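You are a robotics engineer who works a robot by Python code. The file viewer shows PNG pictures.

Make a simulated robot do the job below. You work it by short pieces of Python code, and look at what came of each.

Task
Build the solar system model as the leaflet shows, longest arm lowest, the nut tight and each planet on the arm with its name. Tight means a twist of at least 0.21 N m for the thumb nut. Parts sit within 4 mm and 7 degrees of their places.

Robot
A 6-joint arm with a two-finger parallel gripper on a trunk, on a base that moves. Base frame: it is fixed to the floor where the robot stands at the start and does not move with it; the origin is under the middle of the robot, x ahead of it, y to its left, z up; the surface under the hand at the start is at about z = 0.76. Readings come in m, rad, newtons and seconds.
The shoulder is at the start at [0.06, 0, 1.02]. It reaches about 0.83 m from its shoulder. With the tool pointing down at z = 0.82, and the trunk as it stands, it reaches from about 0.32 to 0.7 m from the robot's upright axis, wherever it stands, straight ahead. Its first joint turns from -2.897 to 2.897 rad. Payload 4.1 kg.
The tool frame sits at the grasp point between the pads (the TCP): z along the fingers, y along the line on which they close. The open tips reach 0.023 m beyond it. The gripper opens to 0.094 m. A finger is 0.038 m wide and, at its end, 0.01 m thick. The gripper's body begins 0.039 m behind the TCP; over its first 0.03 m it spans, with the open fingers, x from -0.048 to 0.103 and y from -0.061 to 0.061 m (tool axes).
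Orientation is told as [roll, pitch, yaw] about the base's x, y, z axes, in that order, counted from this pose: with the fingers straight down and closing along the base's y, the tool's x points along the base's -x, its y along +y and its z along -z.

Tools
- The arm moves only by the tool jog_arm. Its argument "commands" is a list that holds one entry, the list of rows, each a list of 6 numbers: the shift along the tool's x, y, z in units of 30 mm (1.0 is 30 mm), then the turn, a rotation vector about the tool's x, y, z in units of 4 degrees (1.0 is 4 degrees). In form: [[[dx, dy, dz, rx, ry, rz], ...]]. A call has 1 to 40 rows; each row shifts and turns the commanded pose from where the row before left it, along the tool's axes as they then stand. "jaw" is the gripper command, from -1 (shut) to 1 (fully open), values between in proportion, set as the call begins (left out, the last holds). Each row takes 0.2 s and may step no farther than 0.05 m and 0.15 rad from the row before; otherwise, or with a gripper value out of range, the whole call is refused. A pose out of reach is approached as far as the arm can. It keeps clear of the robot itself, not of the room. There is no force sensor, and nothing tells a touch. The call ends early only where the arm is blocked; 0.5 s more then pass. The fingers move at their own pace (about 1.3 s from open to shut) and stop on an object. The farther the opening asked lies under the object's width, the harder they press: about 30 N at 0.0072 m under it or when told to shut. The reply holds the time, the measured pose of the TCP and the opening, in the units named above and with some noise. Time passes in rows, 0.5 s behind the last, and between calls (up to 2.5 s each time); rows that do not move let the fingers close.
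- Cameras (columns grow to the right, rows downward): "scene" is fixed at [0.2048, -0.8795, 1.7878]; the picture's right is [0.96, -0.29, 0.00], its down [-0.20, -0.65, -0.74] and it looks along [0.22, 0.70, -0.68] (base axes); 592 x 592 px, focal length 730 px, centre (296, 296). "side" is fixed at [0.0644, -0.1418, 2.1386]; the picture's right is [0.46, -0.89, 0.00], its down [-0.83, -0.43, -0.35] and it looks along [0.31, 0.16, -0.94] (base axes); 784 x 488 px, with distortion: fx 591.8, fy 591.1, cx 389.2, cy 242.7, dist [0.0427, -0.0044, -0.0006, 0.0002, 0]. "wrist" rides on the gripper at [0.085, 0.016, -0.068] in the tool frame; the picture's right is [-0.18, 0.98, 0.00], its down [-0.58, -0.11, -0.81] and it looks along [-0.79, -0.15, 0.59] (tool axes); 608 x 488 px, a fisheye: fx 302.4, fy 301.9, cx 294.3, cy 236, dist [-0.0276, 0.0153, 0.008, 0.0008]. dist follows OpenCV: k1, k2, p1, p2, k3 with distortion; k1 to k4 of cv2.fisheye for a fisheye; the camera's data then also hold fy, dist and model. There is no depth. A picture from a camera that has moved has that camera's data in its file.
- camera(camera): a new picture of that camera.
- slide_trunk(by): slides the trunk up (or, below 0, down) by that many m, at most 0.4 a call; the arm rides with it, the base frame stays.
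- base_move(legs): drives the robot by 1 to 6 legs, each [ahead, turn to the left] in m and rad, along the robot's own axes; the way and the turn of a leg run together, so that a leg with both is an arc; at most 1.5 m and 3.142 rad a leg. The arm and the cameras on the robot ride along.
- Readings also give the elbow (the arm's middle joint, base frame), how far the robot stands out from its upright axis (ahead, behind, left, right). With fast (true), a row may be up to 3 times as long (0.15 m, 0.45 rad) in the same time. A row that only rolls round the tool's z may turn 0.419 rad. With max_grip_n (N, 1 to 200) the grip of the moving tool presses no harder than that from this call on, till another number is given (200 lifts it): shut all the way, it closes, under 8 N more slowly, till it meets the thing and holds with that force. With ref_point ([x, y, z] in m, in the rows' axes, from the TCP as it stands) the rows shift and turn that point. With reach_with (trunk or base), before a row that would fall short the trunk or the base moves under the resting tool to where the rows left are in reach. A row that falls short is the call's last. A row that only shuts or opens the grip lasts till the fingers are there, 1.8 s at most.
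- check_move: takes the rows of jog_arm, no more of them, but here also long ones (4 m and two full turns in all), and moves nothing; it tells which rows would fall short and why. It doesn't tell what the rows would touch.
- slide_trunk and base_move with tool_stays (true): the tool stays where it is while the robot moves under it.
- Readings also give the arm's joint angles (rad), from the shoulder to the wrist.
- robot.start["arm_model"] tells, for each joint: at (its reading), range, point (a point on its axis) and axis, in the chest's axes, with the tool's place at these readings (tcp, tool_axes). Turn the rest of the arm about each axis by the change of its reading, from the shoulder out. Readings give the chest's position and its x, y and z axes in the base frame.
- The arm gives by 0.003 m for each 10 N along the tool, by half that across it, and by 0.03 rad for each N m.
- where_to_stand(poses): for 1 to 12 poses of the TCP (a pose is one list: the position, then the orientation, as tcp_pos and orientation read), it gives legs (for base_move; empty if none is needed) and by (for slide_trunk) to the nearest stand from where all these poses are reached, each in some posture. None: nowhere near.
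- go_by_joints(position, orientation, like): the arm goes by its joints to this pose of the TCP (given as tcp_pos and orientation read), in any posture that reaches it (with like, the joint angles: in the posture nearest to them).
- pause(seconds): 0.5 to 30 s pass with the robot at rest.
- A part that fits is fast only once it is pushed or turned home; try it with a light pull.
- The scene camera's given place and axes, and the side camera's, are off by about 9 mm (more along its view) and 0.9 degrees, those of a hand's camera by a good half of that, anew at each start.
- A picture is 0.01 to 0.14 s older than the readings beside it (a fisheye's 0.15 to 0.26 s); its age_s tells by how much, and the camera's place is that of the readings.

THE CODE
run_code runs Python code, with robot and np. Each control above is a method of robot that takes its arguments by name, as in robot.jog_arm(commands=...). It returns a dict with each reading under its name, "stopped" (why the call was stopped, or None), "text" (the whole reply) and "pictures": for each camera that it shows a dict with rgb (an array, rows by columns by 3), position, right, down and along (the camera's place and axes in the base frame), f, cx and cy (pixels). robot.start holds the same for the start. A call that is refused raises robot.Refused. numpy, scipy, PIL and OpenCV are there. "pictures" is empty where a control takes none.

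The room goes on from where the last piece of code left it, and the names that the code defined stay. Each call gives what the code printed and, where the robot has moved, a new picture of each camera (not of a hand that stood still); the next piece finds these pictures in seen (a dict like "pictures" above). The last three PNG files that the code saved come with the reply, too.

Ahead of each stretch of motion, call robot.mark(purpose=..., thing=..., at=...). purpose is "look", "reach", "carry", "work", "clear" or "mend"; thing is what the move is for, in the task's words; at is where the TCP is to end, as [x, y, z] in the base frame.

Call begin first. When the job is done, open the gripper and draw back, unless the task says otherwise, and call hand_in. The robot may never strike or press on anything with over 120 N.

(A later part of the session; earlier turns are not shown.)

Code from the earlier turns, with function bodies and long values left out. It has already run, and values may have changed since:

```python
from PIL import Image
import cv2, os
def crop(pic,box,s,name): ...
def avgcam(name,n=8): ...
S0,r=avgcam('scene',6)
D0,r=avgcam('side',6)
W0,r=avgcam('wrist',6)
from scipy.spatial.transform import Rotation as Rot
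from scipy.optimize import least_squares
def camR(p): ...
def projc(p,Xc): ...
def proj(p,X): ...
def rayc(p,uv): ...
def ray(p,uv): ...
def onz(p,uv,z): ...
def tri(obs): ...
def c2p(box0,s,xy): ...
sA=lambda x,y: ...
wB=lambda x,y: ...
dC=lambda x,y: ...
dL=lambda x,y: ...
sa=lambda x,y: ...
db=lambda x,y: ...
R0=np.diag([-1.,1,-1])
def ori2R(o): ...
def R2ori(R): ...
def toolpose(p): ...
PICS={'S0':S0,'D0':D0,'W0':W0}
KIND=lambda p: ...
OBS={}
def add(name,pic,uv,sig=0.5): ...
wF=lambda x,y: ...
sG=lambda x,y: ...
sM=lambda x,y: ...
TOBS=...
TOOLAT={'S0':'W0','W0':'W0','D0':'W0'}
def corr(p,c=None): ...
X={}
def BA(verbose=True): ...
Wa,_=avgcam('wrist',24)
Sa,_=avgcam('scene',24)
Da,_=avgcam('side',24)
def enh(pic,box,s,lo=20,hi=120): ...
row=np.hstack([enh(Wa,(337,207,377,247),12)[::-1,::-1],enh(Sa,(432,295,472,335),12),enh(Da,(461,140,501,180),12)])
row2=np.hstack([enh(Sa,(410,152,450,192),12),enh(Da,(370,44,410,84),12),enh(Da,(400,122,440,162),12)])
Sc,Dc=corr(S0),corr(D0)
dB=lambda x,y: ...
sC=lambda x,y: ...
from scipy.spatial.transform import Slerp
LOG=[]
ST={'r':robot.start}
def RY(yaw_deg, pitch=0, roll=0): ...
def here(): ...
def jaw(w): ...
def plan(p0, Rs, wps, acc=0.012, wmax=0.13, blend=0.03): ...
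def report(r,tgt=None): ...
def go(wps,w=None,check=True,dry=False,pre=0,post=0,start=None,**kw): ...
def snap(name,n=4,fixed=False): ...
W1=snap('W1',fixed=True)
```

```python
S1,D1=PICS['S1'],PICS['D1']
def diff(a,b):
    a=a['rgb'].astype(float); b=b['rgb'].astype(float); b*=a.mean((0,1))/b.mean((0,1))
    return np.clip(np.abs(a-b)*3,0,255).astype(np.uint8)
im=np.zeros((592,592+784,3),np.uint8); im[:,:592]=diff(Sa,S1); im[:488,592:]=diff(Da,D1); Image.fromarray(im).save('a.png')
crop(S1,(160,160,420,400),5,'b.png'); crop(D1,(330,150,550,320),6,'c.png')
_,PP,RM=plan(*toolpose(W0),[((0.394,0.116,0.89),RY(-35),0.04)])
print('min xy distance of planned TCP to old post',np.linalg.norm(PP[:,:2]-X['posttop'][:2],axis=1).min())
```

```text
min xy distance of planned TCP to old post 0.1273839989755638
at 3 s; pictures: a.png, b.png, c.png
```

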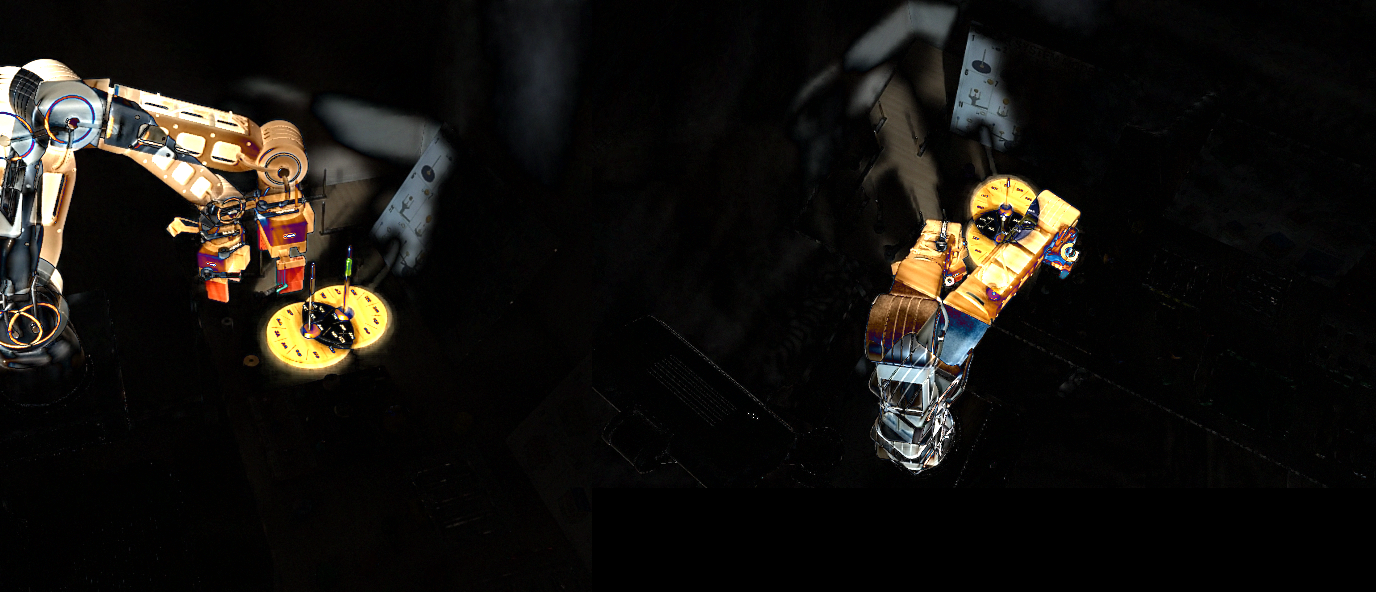

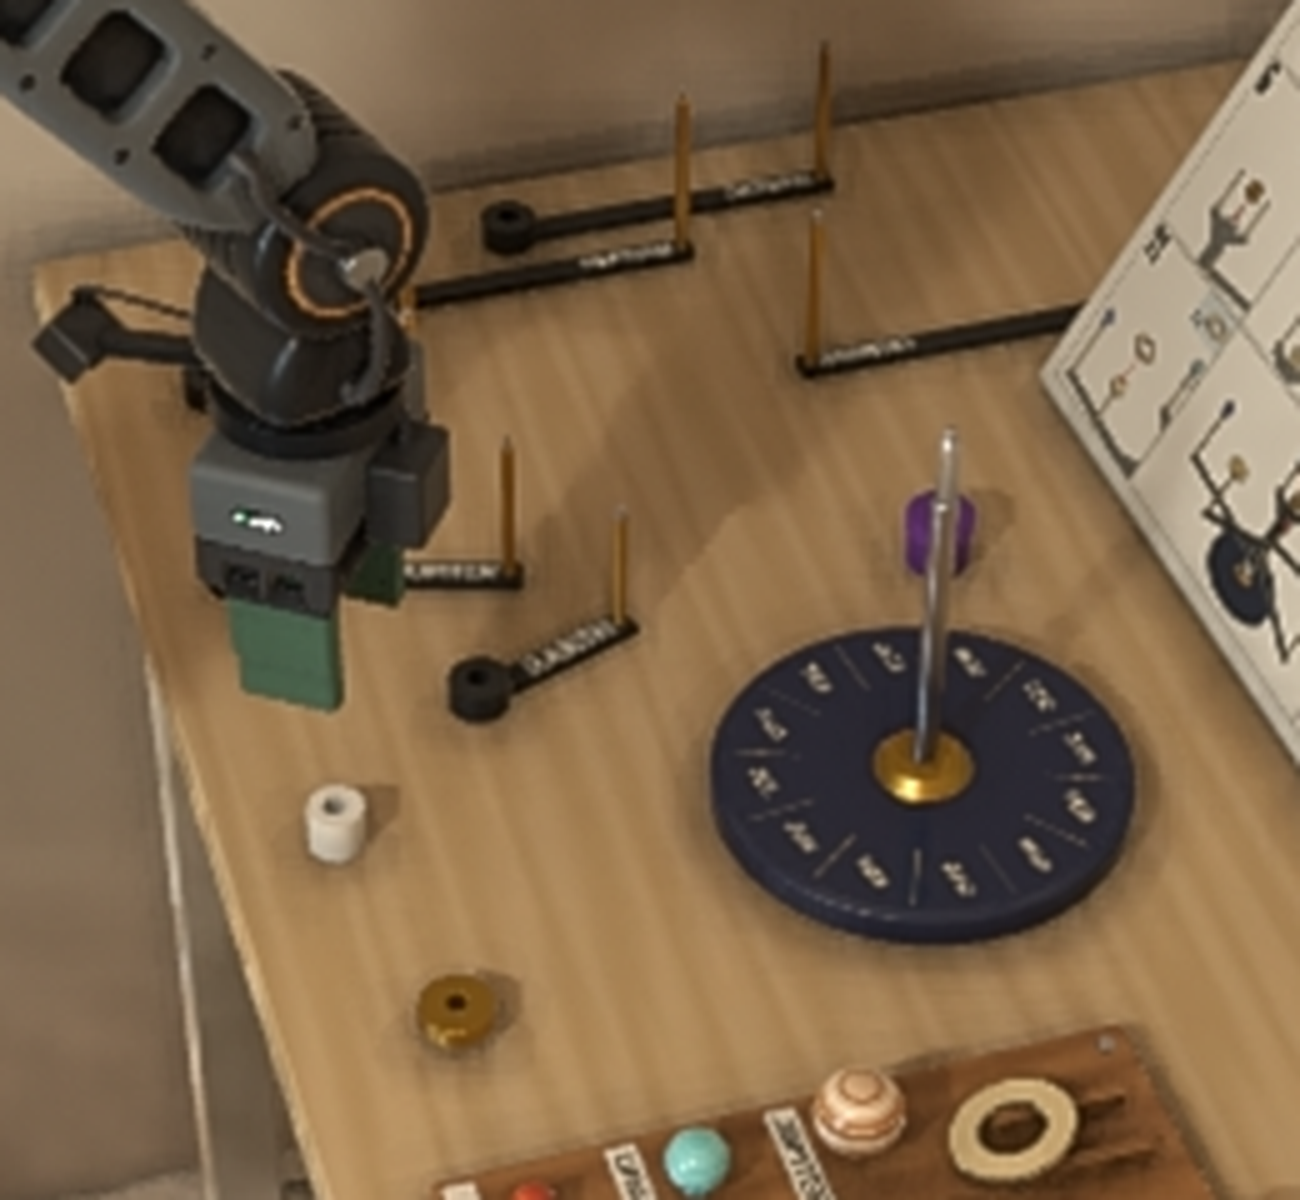

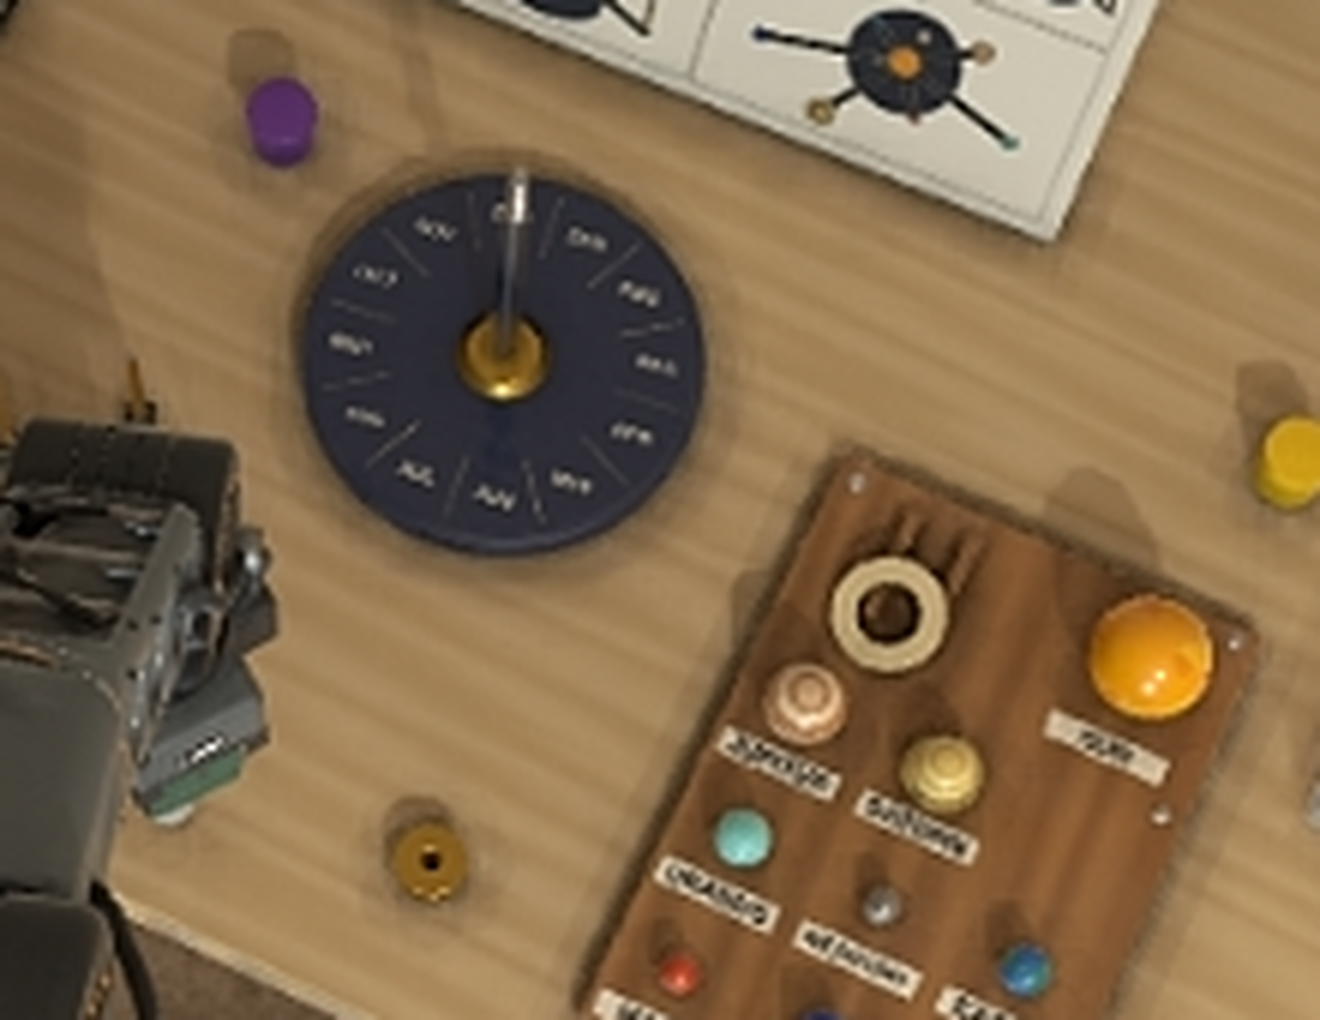

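```python
from scipy.ndimage import map_coordinates, gaussian_filter, gaussian_filter1d
def samp(img,uv):
    uv=np.asarray(uv); return np.stack([map_coordinates(img[...,c].astype(np.float32),[uv[...,1],uv[...,0]],order=3,mode='nearest') for c in range(3)],-1)
def find_edges(pic,uv,nrm,w=3.0,wts=None):
    t=np.arange(-w-1,w+1.01,0.2); pr=samp(pic['rgb'],uv[:,None,:]+t[None,:,None]*nrm[:,None,:])
    g=gaussian_filter1d(pr,3,axis=1,order=1,mode='nearest')/0.2
    m=np.linalg.norm(g,axis=2) if wts is None else g@np.array(wts,float)
    m=m*np.exp(-0.5*(t/(1.5*w))**2)[None,:]**0.3
    i=np.clip(m[:,5:-5].argmax(1)+5,1,len(t)-2); k=np.arange(len(uv))
    a,b,c=m[k,i-1],m[k,i],m[k,i+1]; d=np.clip(0.5*(a-c)/(a-2*b+c-1e-9),-1,1)
    ok=(i>5)&(i<len(t)-6)
    return uv+(t[i]+0.2*d)[:,None]*nrm,b*ok
def fit_curve(pics,fn,x0,ws=(4,2.5,1.5),wts=None,minc=4,prior=None,show=None):
    # fn(x,pic)->(P,N) 3D points and outward directions
    x=np.array(x0,float); pics=[corr(p) for p in (pics if isinstance(pics,list) else [pics])]
    for w in ws:
        E=[]
        for p in pics:
            P,N=fn(x,p); uv=proj(p,P); 
            if isinstance(N,tuple):
                T=proj(p,P+1e-4*N[1])-uv; n=np.stack([T[:,1],-T[:,0]],1); o=proj(p,P+1e-4*N[0])-uv; n*=np.sign((n*o).sum(1))[:,None]
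            else: n=proj(p,P+1e-4*N)-uv
            n/=np.linalg.norm(n,axis=1,keepdims=True)
            e,s=find_edges(p,uv,n,w,wts); E.append((e,n,s>minc))
        def f(y):
            o=[(((proj(p,fn(y,p)[0])-e)*n).sum(1))[ok] for p,(e,n,ok) in zip(pics,E)]
            if prior is not None: o.append(0.3*(y-np.array(x0))/np.array(prior))
            return np.concatenate(o)
        r=least_squares(f,x,x_scale=0.001,loss='cauchy',f_scale=0.4); x=r.x
    if show:
        ims=[]
        for p,(e,n,ok) in zip(pics,E):
            uv=proj(p,fn(x,p)[0]); ims.append(view(p,uv,e[ok]))
        tile(ims,show)
    return x,(round(float(np.median(np.abs(r.fun))),2),sum(int(e[2].sum()) for e in E))
def view(p,uv,uv2=None,size=700,pad=12,half=None,gain=1.0):
    uv=np.atleast_2d(uv); c=(uv.min(0)+uv.max(0))/2; h=half or (uv.max(0)-uv.min(0)).max()/2+pad; s=size/(2*h)
    M=np.array([[s,0,size/2-s*c[0]],[0,s,size/2-s*c[1]]]); im=cv2.warpAffine(p['rgb'],M,(size,size),flags=cv2.INTER_CUBIC)
    if gain!=1: im=(255*(im/255.)**(1/gain)).astype(np.uint8)
    for q,col in ((uv2,(0,255,0)),(uv,(255,0,0))):
        if q is not None:
            for a in np.atleast_2d(q): cv2.circle(im,tuple(np.round((M[:,:2]@a+M[:,2])*16).astype(int)),24,col,-1,cv2.LINE_AA,4)
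    return im
def tile(ims,name,cols=None):
    cols=cols or min(len(ims),2 if len(ims)<=4 else 3)
    while len(ims)%cols: ims=ims+[np.zeros_like(ims[0])]
    Image.fromarray(np.vstack([np.hstack(ims[i:i+cols]) for i in range(0,len(ims),cols)])).save(name)
def circ(c,r,a):
    N=np.stack([np.cos(a),np.sin(a),0*a],1); T=np.stack([-np.sin(a),np.cos(a),0*a],1); return np.array(c)+r*N,(N,T)
AA=np.linspace(0,2*np.pi,48,endpoint=False)
def fit_circle(p,c,r,a=AA,**k):
    x,q=fit_curve(p,lambda x,_:circ((x[0],x[1],c[2]),x[2],a),[c[0],c[1],r],**k); return np.array([x[0],x[1],c[2]]),x[2],q
def sph(c,r,p,a=AA):
    d=np.array(c)-p['position']; D=np.linalg.norm(d); d/=D; u=np.cross(d,[0,0,1.]); u/=np.linalg.norm(u); v=np.cross(u,d)
    N=np.cos(a)[:,None]*u+np.sin(a)[:,None]*v; return np.array(c)-d*r*r/D+N*r*np.sqrt(1-r*r/D/D),N
w1=lambda x,y:c2p((0,0),2.5,(x,y)); s1=lambda x,y:c2p((160,160),5,(x,y)); d1=lambda x,y:c2p((330,150),6,(x,y))
for k,xy,s in (('spacer',(726,213),.5),('earthhub',(1080,254),.5),('juppin',(1438,349),.8),('juppinb',(1295,205),1),('earpin',(1305,476),.8),('purple',(1316,566),1.5),('leaf3',(1465,528),1),('ring',(693,749),.6),('screw3',(801,743),.6),('jupiter',(627,731),.7)): add(k,'W1',w1(*xy),s)
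for k,xy in (('post2top',(950,428)),('post2sh',(942,506)),('post2b',(925,757)),('nut',(456,1002)),('sathub',(508,216)),('neppin',(682,92)),('neppinb',(682,247)),('juppin',(507,436)),('earpin',(622,505))): add(k,'S1',s1(*xy),0.6)
for k,xy in (('post2top',(519,171)),('post2sh',(516,215)),('post2b',(505,352)),('nut',(431,861)),('ring',(889,614)),('screw3',(855,483)),('jupiter',(805,703))): add(k,'D1',d1(*xy),0.6)
add('sathub','D0',dL(209,468)); add('neppin','D0',dL(316,308),0.8); add('neppinb','D0',dL(341,388),0.8)
TOBS[:]=[t for t in TOBS if t[0]=='S0']
sd=BA()
for k in ('spacer','nut','earthhub','post2top','post2sh','post2b','neppin','neppinb','sathub','juppin','juppinb','earpin','ring','jupiter','leaf3'): print(k,X[k],sd[k])
W1c=corr(W1)
for z in (0.778,0.78,0.782):
    c=onz(W1c,w1(726,213),z); print(z,fit_circle(W1,c,0.0105,show='a.png'),fit_circle(W1,c,0.0043))
```

```text
cost 23.553236900554452 273
scene [ 0.0046  0.0088  0.002  -0.0019  0.0146 -0.0116] sd [0.0038 0.0036 0.0046 0.003  0.0028 0.0045]
side [ 0.0005 -0.0042 -0.0009 -0.0031 -0.0021  0.0093] sd [0.0056 0.0058 0.0044 0.0041 0.0039 0.0041]
wrist [ 0.0024 -0.0005  0.0087 -0.0011  0.0041  0.0063] sd [0.0019 0.002  0.0017 0.0034 0.0042 0.0025]
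spacer [0.3957 0.1177 0.7797] [0.0014 0.0015 0.0022]
nut [0.4165 0.0098 0.7744] [0.0016 0.0022 0.0032]
earthhub [0.4707 0.1801 0.7729] [0.0013 0.0012 0.0021]
post2top [0.6255 0.0794 0.9474] [0.0017 0.0022 0.003 ]
post2sh [0.6249 0.079  0.9108] [0.0017 0.0022 0.0031]
post2b [0.6262 0.0788 0.7808] [0.0018 0.0023 0.0035]
neppin [0.6388 0.4497 0.8543] [0.0027 0.0037 0.0042]
neppinb [0.6425 0.4552 0.7636] [0.0028 0.004  0.0047]
sathub [0.5667 0.4884 0.7734] [0.0026 0.0031 0.0042]
juppin [0.5023 0.25   0.8378] [0.0015 0.0013 0.0023]
juppinb [0.5027 0.2501 0.7658] [0.0015 0.0014 0.0025]
earpin [0.5376 0.2059 0.8277] [0.0015 0.0013 0.0023]
ring [ 0.5907 -0.111   0.7813] [0.0013 0.0016 0.0021]
jupiter [ 0.5362 -0.0972  0.7936] [0.0013 0.0015 0.0021]
leaf3 [0.7689 0.3149 0.7658] [0.0023 0.002  0.003 ]
0.778 (array([0.3962, 0.1168, 0.778 ]), np.float64(0.011252134090340394), (0.08, 45)) (array([0.3961, 0.1167, 0.778 ]), np.float64(0.005090057137242374), (0.08, 48))
0.78 (array([0.3956, 0.1175, 0.78  ]), np.float64(0.01112277922428047), (0.08, 45)) (array([0.3955, 0.1174, 0.78  ]), np.float64(0.005031541619267089), (0.08, 48))
0.782 (array([0.3949, 0.1181, 0.782 ]), np.float64(0.010993424306846886), (0.08, 45)) (array([0.3948, 0.1181, 0.782 ]), np.float64(0.004973025861143255), (0.08, 48))
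at 3 s; pictures: a.png
```

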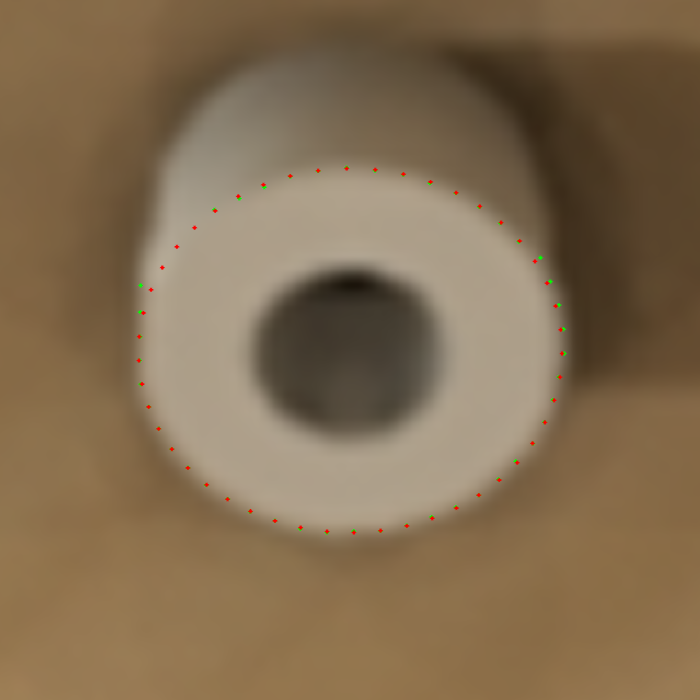

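```python
OBS['spacer']['W1']=(proj(W1c,fit_circle(W1,onz(W1c,w1(726,213),0.78),0.005)[0]),0.2)
r=go([((0.3955,0.1175,0.793),RY(-35),0.025)])
W2=snap('W2',fixed=True); crop(W2,(0,0,608,330),2.5,'a.png'); crop(PICS['S2'],(170,240,290,360),8,'b.png')
```

```text
t 4.4 pos [0.3956 0.1168 0.7932] ori(deg) [ -0.35   0.04 -35.31] open 0.0504 stopped None
  err mm [ 0.14 -0.69  0.24] deg [-0.26  0.24 -0.31] 
  read [0.3957, 0.1177, 0.7942] [-0.006, 0.0, -0.615] q [-0.34, 0.548, 0.0, 2.203, -0.014, 0.396, 0.969] chest [0.0004, 0.0008, 1.0204]
at 4 s; pictures: scene, wrist, side, a.png, b.png
```

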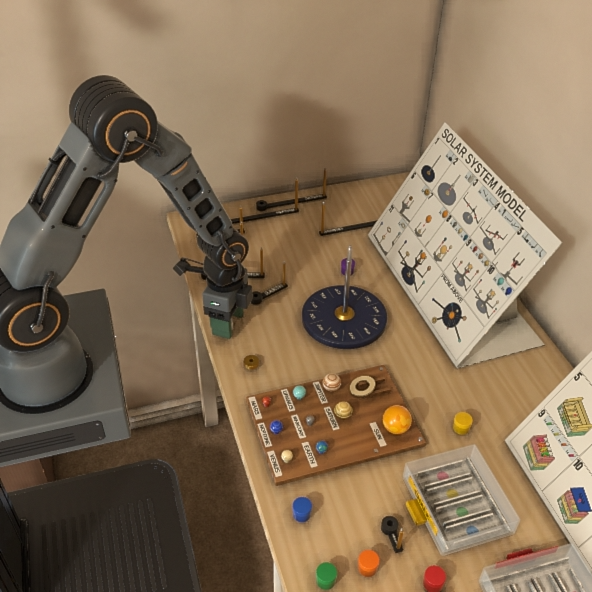

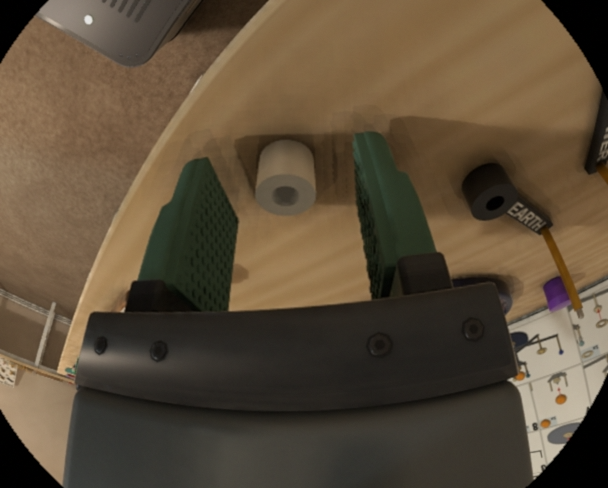

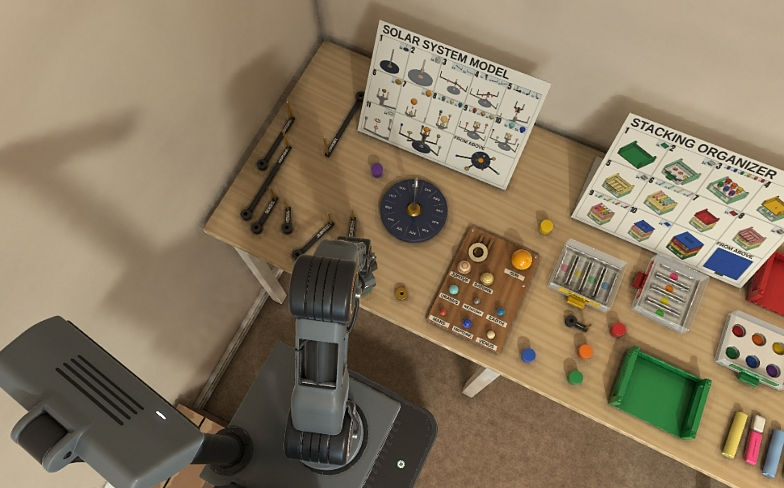

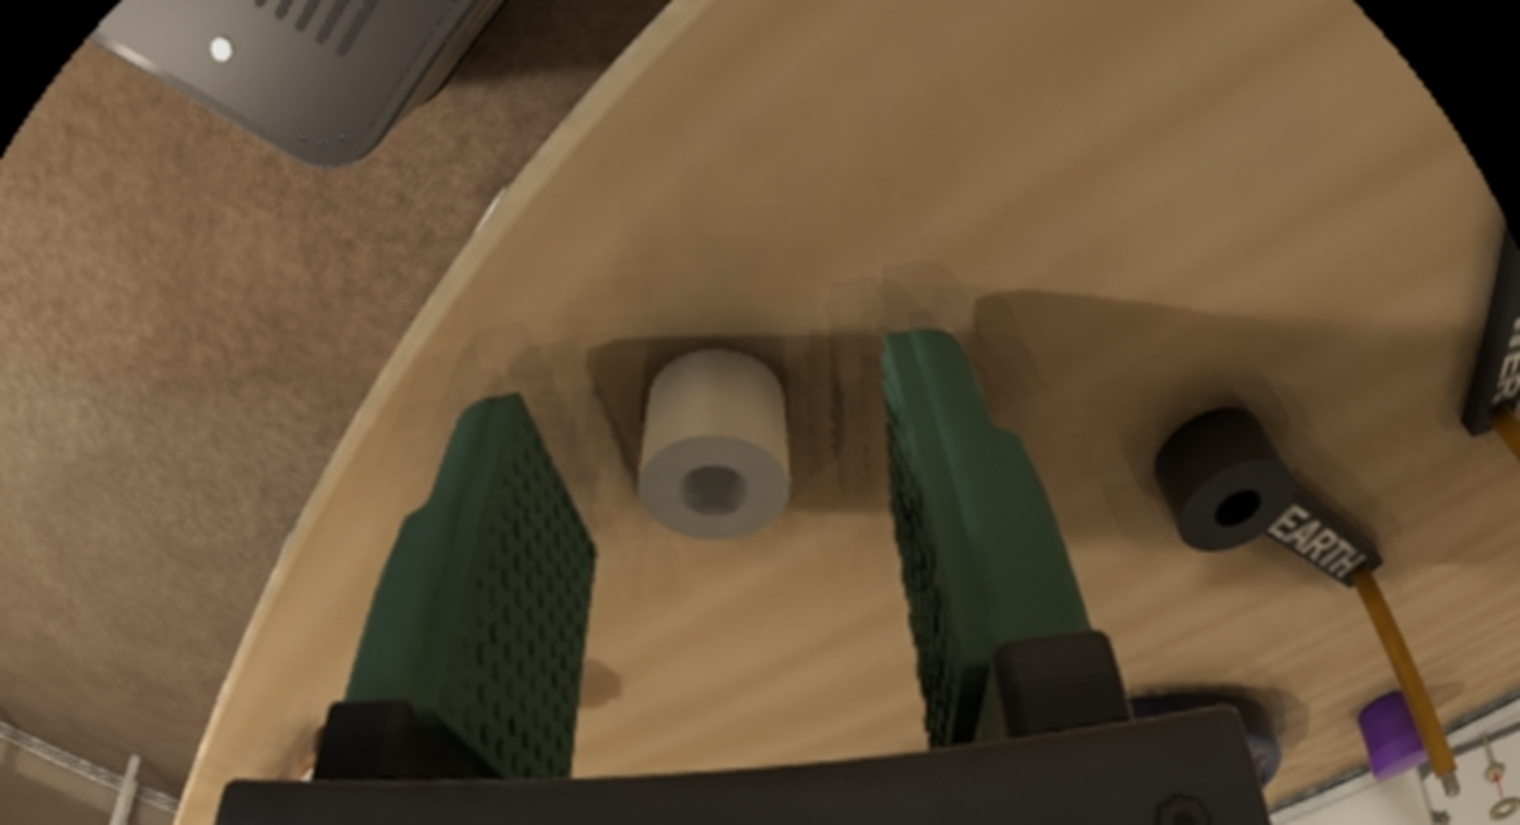

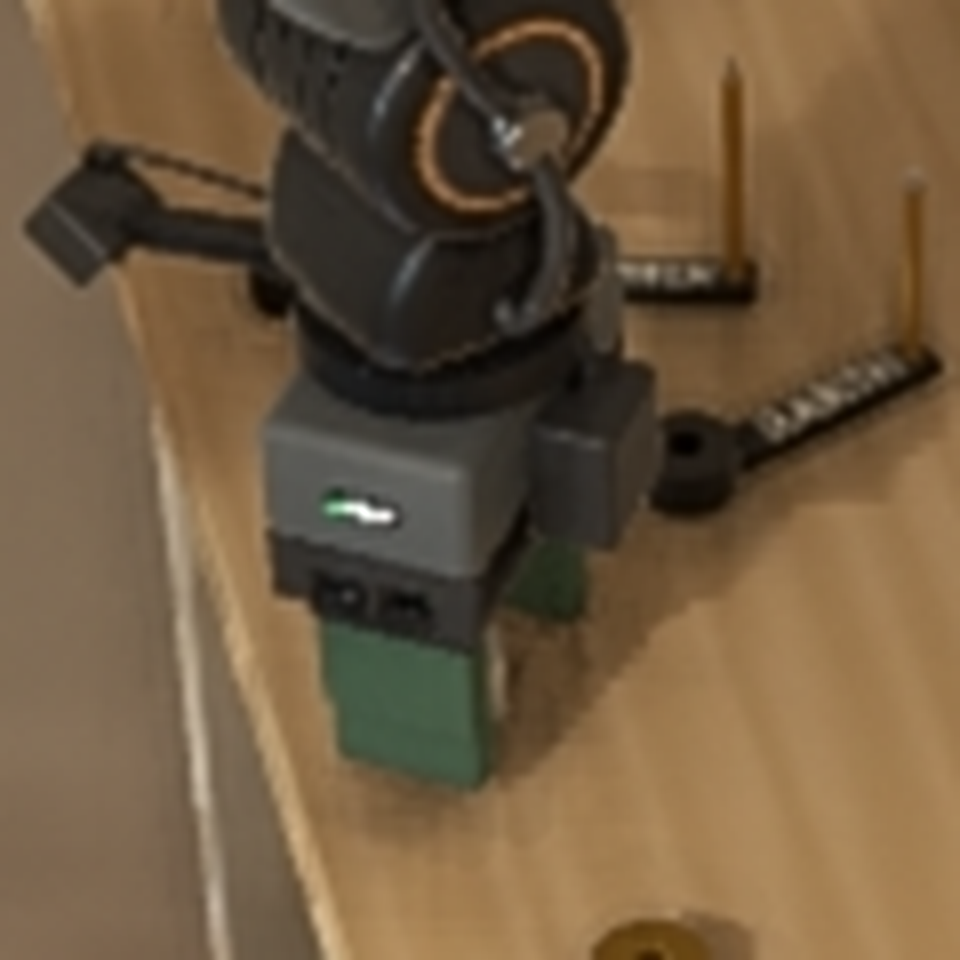

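```python
W2c=corr(W2)
c,rr,q=fit_circle(W2,onz(W2c,w1(714,488),0.78),0.0108,show='a.png'); print(c,rr,q); add('spacer','W2',proj(W2c,c),0.2)
c,rr,q=fit_circle(W2,onz(W2c,w1(1238,508),0.773),0.0045,minc=1.5); print(c,rr,q); add('earthhub','W2',proj(W2c,c),0.3)
c,rr,q=fit_circle(W1,onz(W1c,w1(1080,254),0.773),0.0045,minc=1.5); print(c,rr,q); add('earthhub','W1',proj(W1c,c),0.3)
add('earpin','W2',w1(1454,793),1)
add('earpinb','W2',w1(1364,574),1);add('earpinb','W1',w1(1221,347),1);add('earpinb','W0',wF(1181,174),1);add('earpinb','S1',s1(620,622),0.8)
sd=BA()
for k in ('spacer','earthhub','earpin','earpinb','post2top'): print(k,X[k],sd[k])
r=robot.jog_arm(commands=[[[0,0,0,0,0,0]]],jaw=-1,max_grip_n=12); report(r)
W3=snap('W3'); crop(W3,(180,100,400,300),5,'b.png')
```

```text
[0.3949 0.117  0.78  ] 0.010947158558516138 (0.11, 46)
[0.4707 0.1794 0.773 ] 0.005112420075422943 (0.05, 48)
[0.4708 0.1802 0.773 ] 0.004994223558521483 (0.07, 48)
cost 29.190289934704005 287
scene [ 0.0033  0.005   0.0034 -0.0051  0.0168 -0.0102] sd [0.0038 0.0032 0.0037 0.0027 0.0028 0.0041]
side [-0.0015 -0.0055  0.0016 -0.0032  0.      0.0105] sd [0.0055 0.0057 0.0036 0.0041 0.0038 0.0039]
wrist [ 0.0052 -0.0007  0.0101 -0.0024 -0.0018  0.0035] sd [0.0015 0.0018 0.0015 0.0024 0.0034 0.0023]
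W0 {'satpin': array([0.5, 1.4])}
tool {('S0', (0.018, -0.056, 0.023)): array([-0.1,  1.5]), ('S0', (-0.018, -0.056, 0.023)): array([-1.7,  0.2])}
spacer [0.3975 0.1174 0.7788] [0.0011 0.0013 0.0021]
earthhub [0.4727 0.1799 0.7719] [0.0011 0.0011 0.002 ]
earpin [0.5396 0.2056 0.8263] [0.0013 0.0011 0.0021]
earpinb [0.5413 0.2061 0.7646] [0.0016 0.0011 0.0022]
post2top [0.6272 0.0791 0.9464] [0.0016 0.002  0.003 ]
t 6.5 pos [0.3949 0.1171 0.7933] ori(deg) [ -0.38  -0.09 -34.75] open 0.0202 stopped None 
  read [0.3936, 0.1177, 0.7939] [-0.007, -0.004, -0.608] q [-0.34, 0.546, 0.0, 2.206, -0.016, 0.394, 0.963] chest [0.0003, 0.0008, 1.0204]
at 7 s; pictures: scene, wrist, side, a.png, b.png
```

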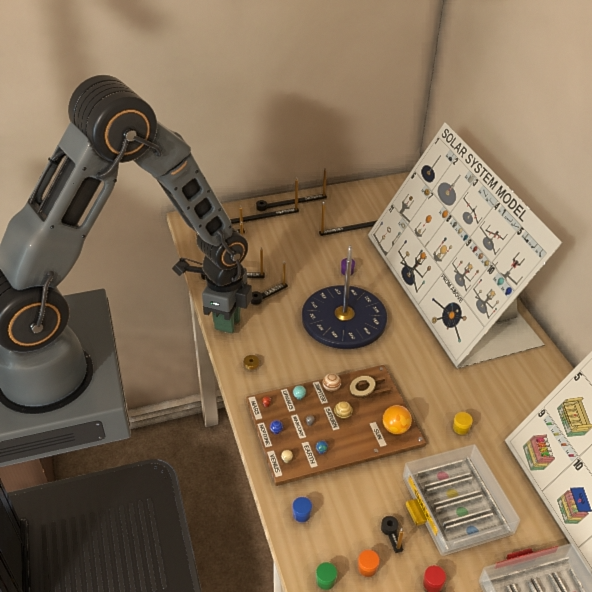

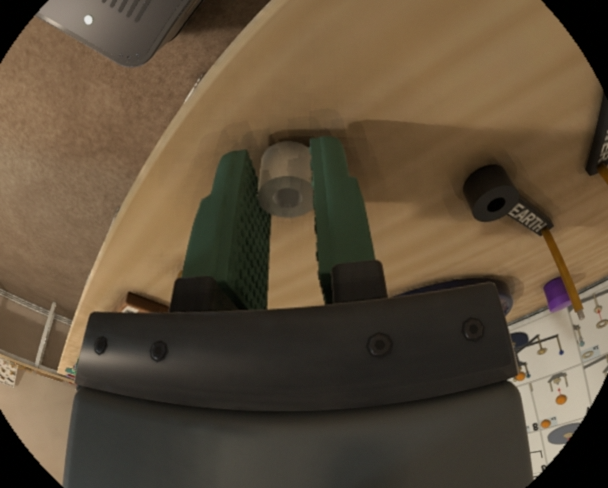

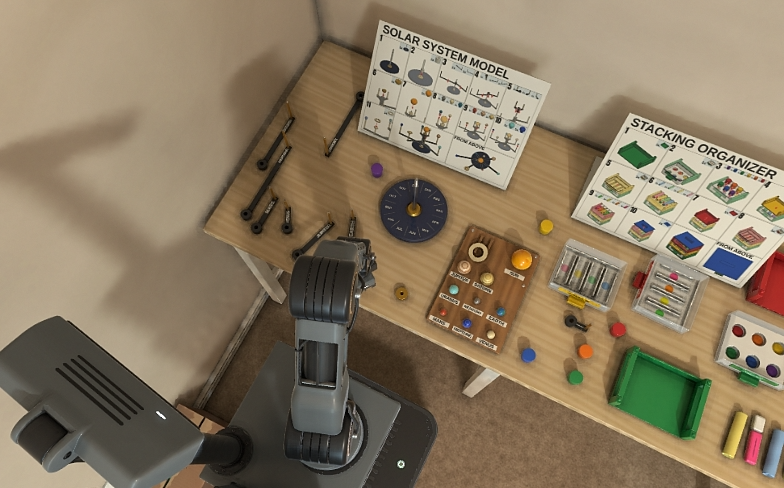

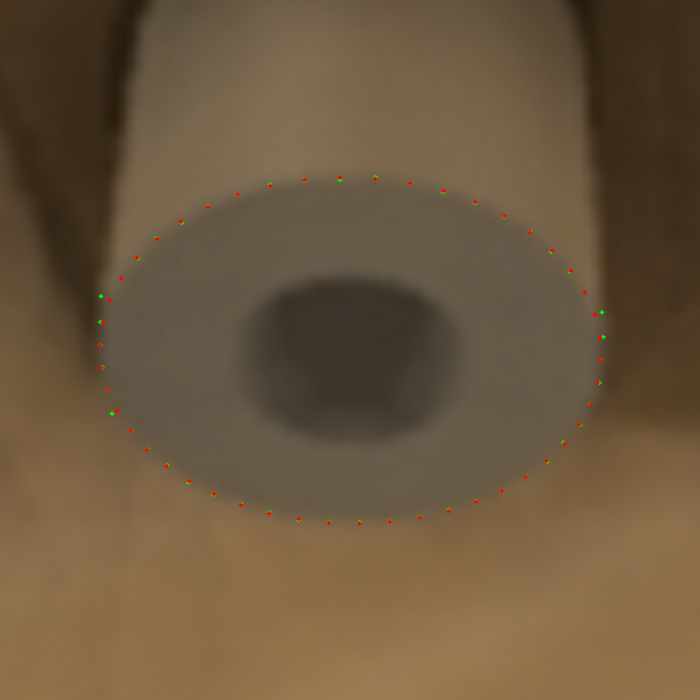

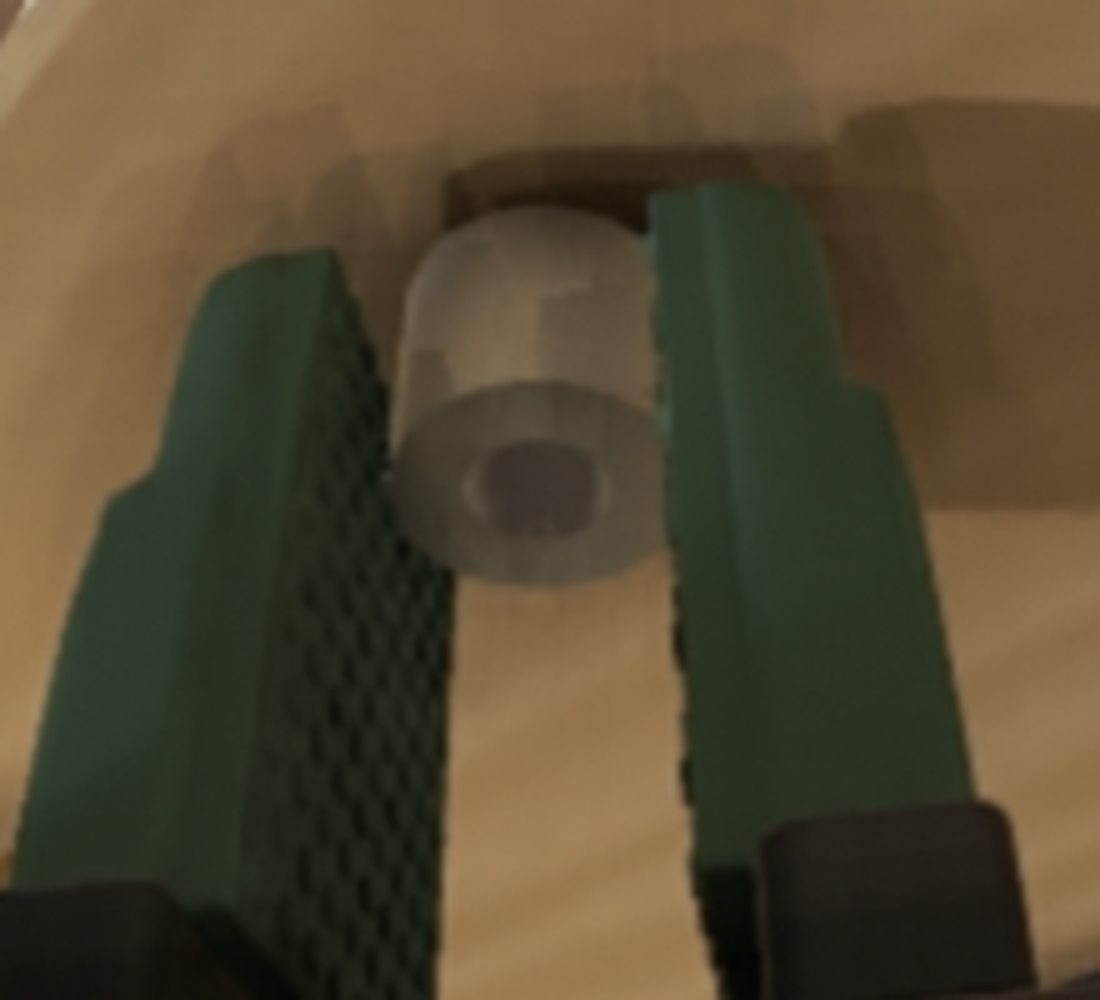

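```python
def ortho(p,z,box,res=0.0005):
    p=corr(p); xs=np.arange(box[0],box[1],res); ys=np.arange(box[2],box[3],res)
    G=np.stack(np.meshgrid(xs[::-1],ys[::-1],indexing='ij'),-1)   # up=+x, left=+y
    uv=proj(p,np.concatenate([G.reshape(-1,2),np.full((G.shape[0]*G.shape[1],1),z)],1)).reshape(G.shape).astype(np.float32)
    return cv2.remap(p['rgb'],uv[...,0],uv[...,1],cv2.INTER_CUBIC),G
g2=cv2.cvtColor(W2['rgb'],cv2.COLOR_RGB2GRAY); g3=cv2.cvtColor(W3['rgb'],cv2.COLOR_RGB2GRAY)
q=np.float32([[495,203],[527,217],[561,400],[540,345],[88,20],[130,62],[600,150],[45,320]])
q3,st,er=cv2.calcOpticalFlowPyrLK(g2,g3,q,None,winSize=(21,21),maxLevel=1)
for a,b,z in zip(q,q3,(0.772,0.764,None,None,0.28,0.28,0.764,'far')):
    Pw=onz(corr(W2),a,z) if isinstance(z,float) else corr(W2)['position']+ray(corr(W2),a)*(0.5 if z is None else 2)
    print(a,b-a,proj(corr(W3),Pw)-a)
# hub model in W1,W2: top circle, bottom arc
def cylfn(x,p):
    c=np.array([x[0],x[1]]); v=p['position'][:2]-c; a0=np.arctan2(v[1],v[0])
    P1,(N1,T1)=circ((x[0],x[1],x[2]),x[4],a0+np.linspace(1.7,4.6,20)); P2,(N2,T2)=circ((x[0],x[1],x[3]),x[4],a0+np.linspace(-1.2,1.2,20))
    P3,(N3,T3)=circ((x[0],x[1],x[2]),x[5],AA[::2])
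    return np.vstack([P1,P2,P3]),(np.vstack([N1,N2,N3]),np.vstack([T1,T2,T3]))
print(fit_curve([W1,W2,W3],cylfn,[*X['earthhub'],0.757,0.012,0.005],minc=1.5,show='a.png'))
print(fit_curve([W1,W2],cylfn,[*X['spacer'],0.757,0.011,0.005],minc=1.5,show='b.png'))
```

```text
[495. 203.] [1.1316 1.4993] [-1.183   2.1598]
[527. 217.] [0.8514 1.185 ] [-1.7212  1.9859]
[561. 400.] [0.2335 0.2503] [-3.2971  0.4814]
[540. 345.] [0.305  0.3412] [-2.8918  0.7261]
[88. 20.] [-0.0608  0.0839] [-0.356  -2.0113]
[130.  62.] [ 0.2324 -0.3051] [-0.6091 -1.5463]
[600. 150.] [0.9825 1.5754] [-1.7075  3.3614]
[ 45. 320.] [0.0096 0.1728] [-2.5488 -1.6656]
(array([0.4728, 0.18  , 0.7719, 0.7577, 0.013 , 0.005 ]), (0.19, 179))
(array([0.3976, 0.1172, 0.7786, 0.7586, 0.0111, 0.0051]), (0.18, 127))
at 7 s; pictures: a.png, b.png
```

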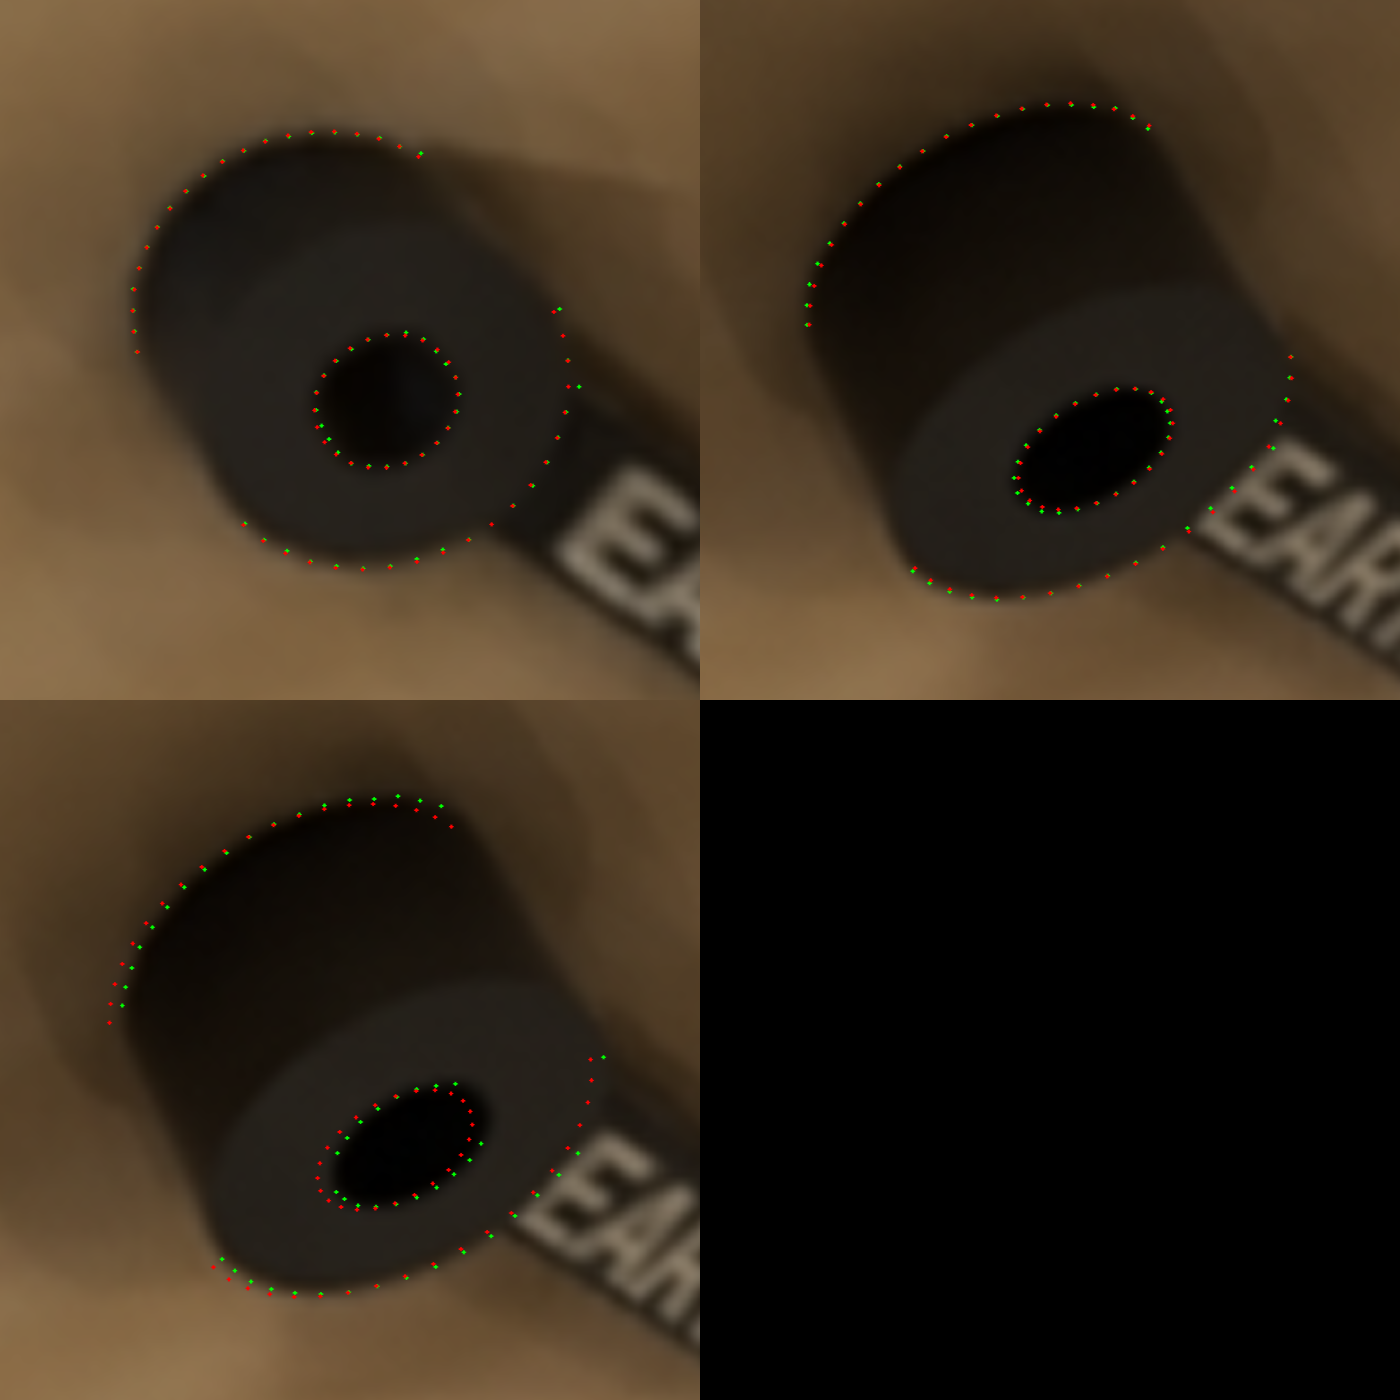

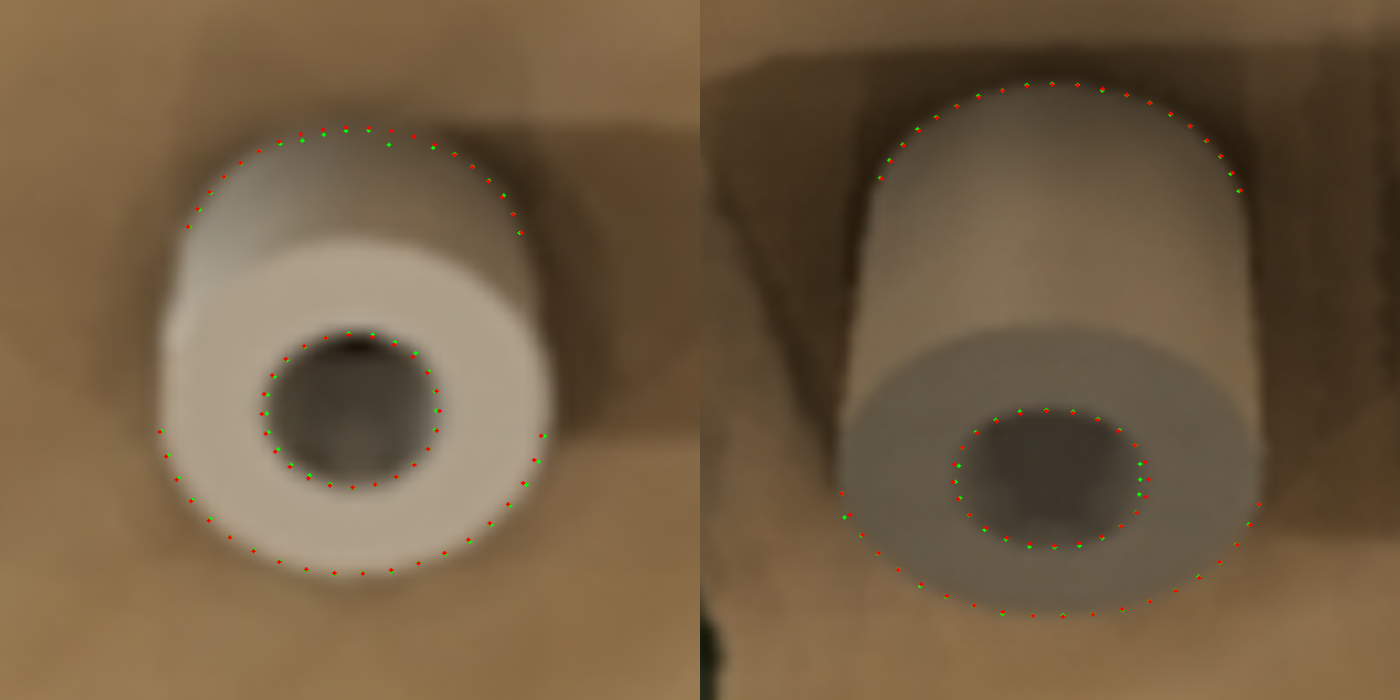

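```python
W4=snap('W4'); print(W4['age_s'],W3['age_s'],W2['age_s'],W1['age_s'])
for n in ('W2','W3','W4'):
    p,R=toolpose(PICS[n]); print(n,p,np.degrees(R2ori(R)))
g4=cv2.cvtColor(W4['rgb'],cv2.COLOR_RGB2GRAY)
q4,st,er=cv2.calcOpticalFlowPyrLK(g3,g4,q,None,winSize=(21,21),maxLevel=1); print((q4-q).T)
sw=seen['wrist']; p,R=toolpose(sw); print('seen',p,np.degrees(R2ori(R)),sw['age_s'])
AM=robot.start['arm_model']
def FK(qq,chest=np.array([0.0004,0.0008,1.0204]),cR=np.eye(3)):
    p=np.array(AM['tcp']); R=np.array(AM['tool_axes']).T
    for j in range(6,-1,-1):
        if j==2: continue
        Q=Rot.from_rotvec(np.array(AM['axis'][j])*(qq[j]-AM['at'][j])).as_matrix(); o=np.array(AM['point'][j]); p=o+Q@(p-o); R=Q@R
    return chest+cR@p,cR@R
for r,p,R in LOG:
    a,b=FK(r['joint angles']); print(a,np.degrees(R2ori(b)),'|',p,np.degrees(R2ori(R)),'|',r['tcp_pos'],np.degrees(r['orientation']))
```

```text
0.202 0.202 0.22 0.194
W2 [0.3956 0.1168 0.7932] [ -0.3501   0.0412 -35.3075]
W3 [0.3949 0.1171 0.7933] [ -0.3766  -0.088  -34.7471]
W4 [0.3949 0.1171 0.7933] [ -0.3766  -0.088  -34.7471]
[[-0.0063 -0.0047  0.002   0.0071 -0.0104 -0.0609  0.0305  0.0009]
 [ 0.005   0.0044  0.011   0.0013 -0.0061  0.0834 -0.0249 -0.0224]]
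seen [0.3949 0.1171 0.7933] [ -0.3766  -0.088  -34.7471] 0.202
[0.3939 0.1186 0.889 ] [  0.2039  -0.058  -34.8727] | [0.3943 0.1169 0.8894] [  0.1411   0.0639 -34.8847] | [0.3945, 0.1175, 0.8883] [  0.0573  -0.0573 -34.8358]
[0.3947 0.118  0.7933] [ -0.4348  -0.0705 -35.3022] | [0.3956 0.1168 0.7932] [ -0.3501   0.0412 -35.3075] | [0.3957, 0.1177, 0.7942] [ -0.3438   0.     -35.2369]
[0.3942 0.1177 0.7935] [ -0.4131  -0.1354 -34.8519] | [0.3949 0.1171 0.7933] [ -0.3766  -0.088  -34.7471] | [0.3936, 0.1177, 0.7939] [ -0.4011  -0.2292 -34.8358]
at 7 s; pictures: none, as the robot has not moved
```

```python
PICS['W2']['loose']=True; PICS['W1']['loose']=True; del PICS['W4']
robot.mark(purpose='carry',thing='spacer',at=[0.627,0.079,0.915])
r=go([((0.40,0.116,0.86),None,0.03),((0.52,0.10,1.0),None,0.045,0.08),((0.60,0.09,1.008),RY(-35),0.04)],post=2)
W4=snap('W4',fixed=True); crop(W4,(100,0,500,330),3.5,'a.png'); crop(PICS['S4'],(290,170,410,350),7,'b.png')
```

```text
t 9.4 pos [0.5989 0.0878 1.0083] ori(deg) [  0.13   0.17 -35.33] open 0.0202 stopped None
  err mm [-1.08 -2.16  0.31] deg [ 0.21  0.07 -0.33] 
  read [0.5995, 0.0881, 1.0081] [0.003, 0.001, -0.617] q [-0.161, 0.634, 0.0, 1.239, 0.003, 1.271, 0.777] chest [0.0003, 0.0008, 1.0204]
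at 9 s; pictures: scene, wrist, side, a.png, b.png
```

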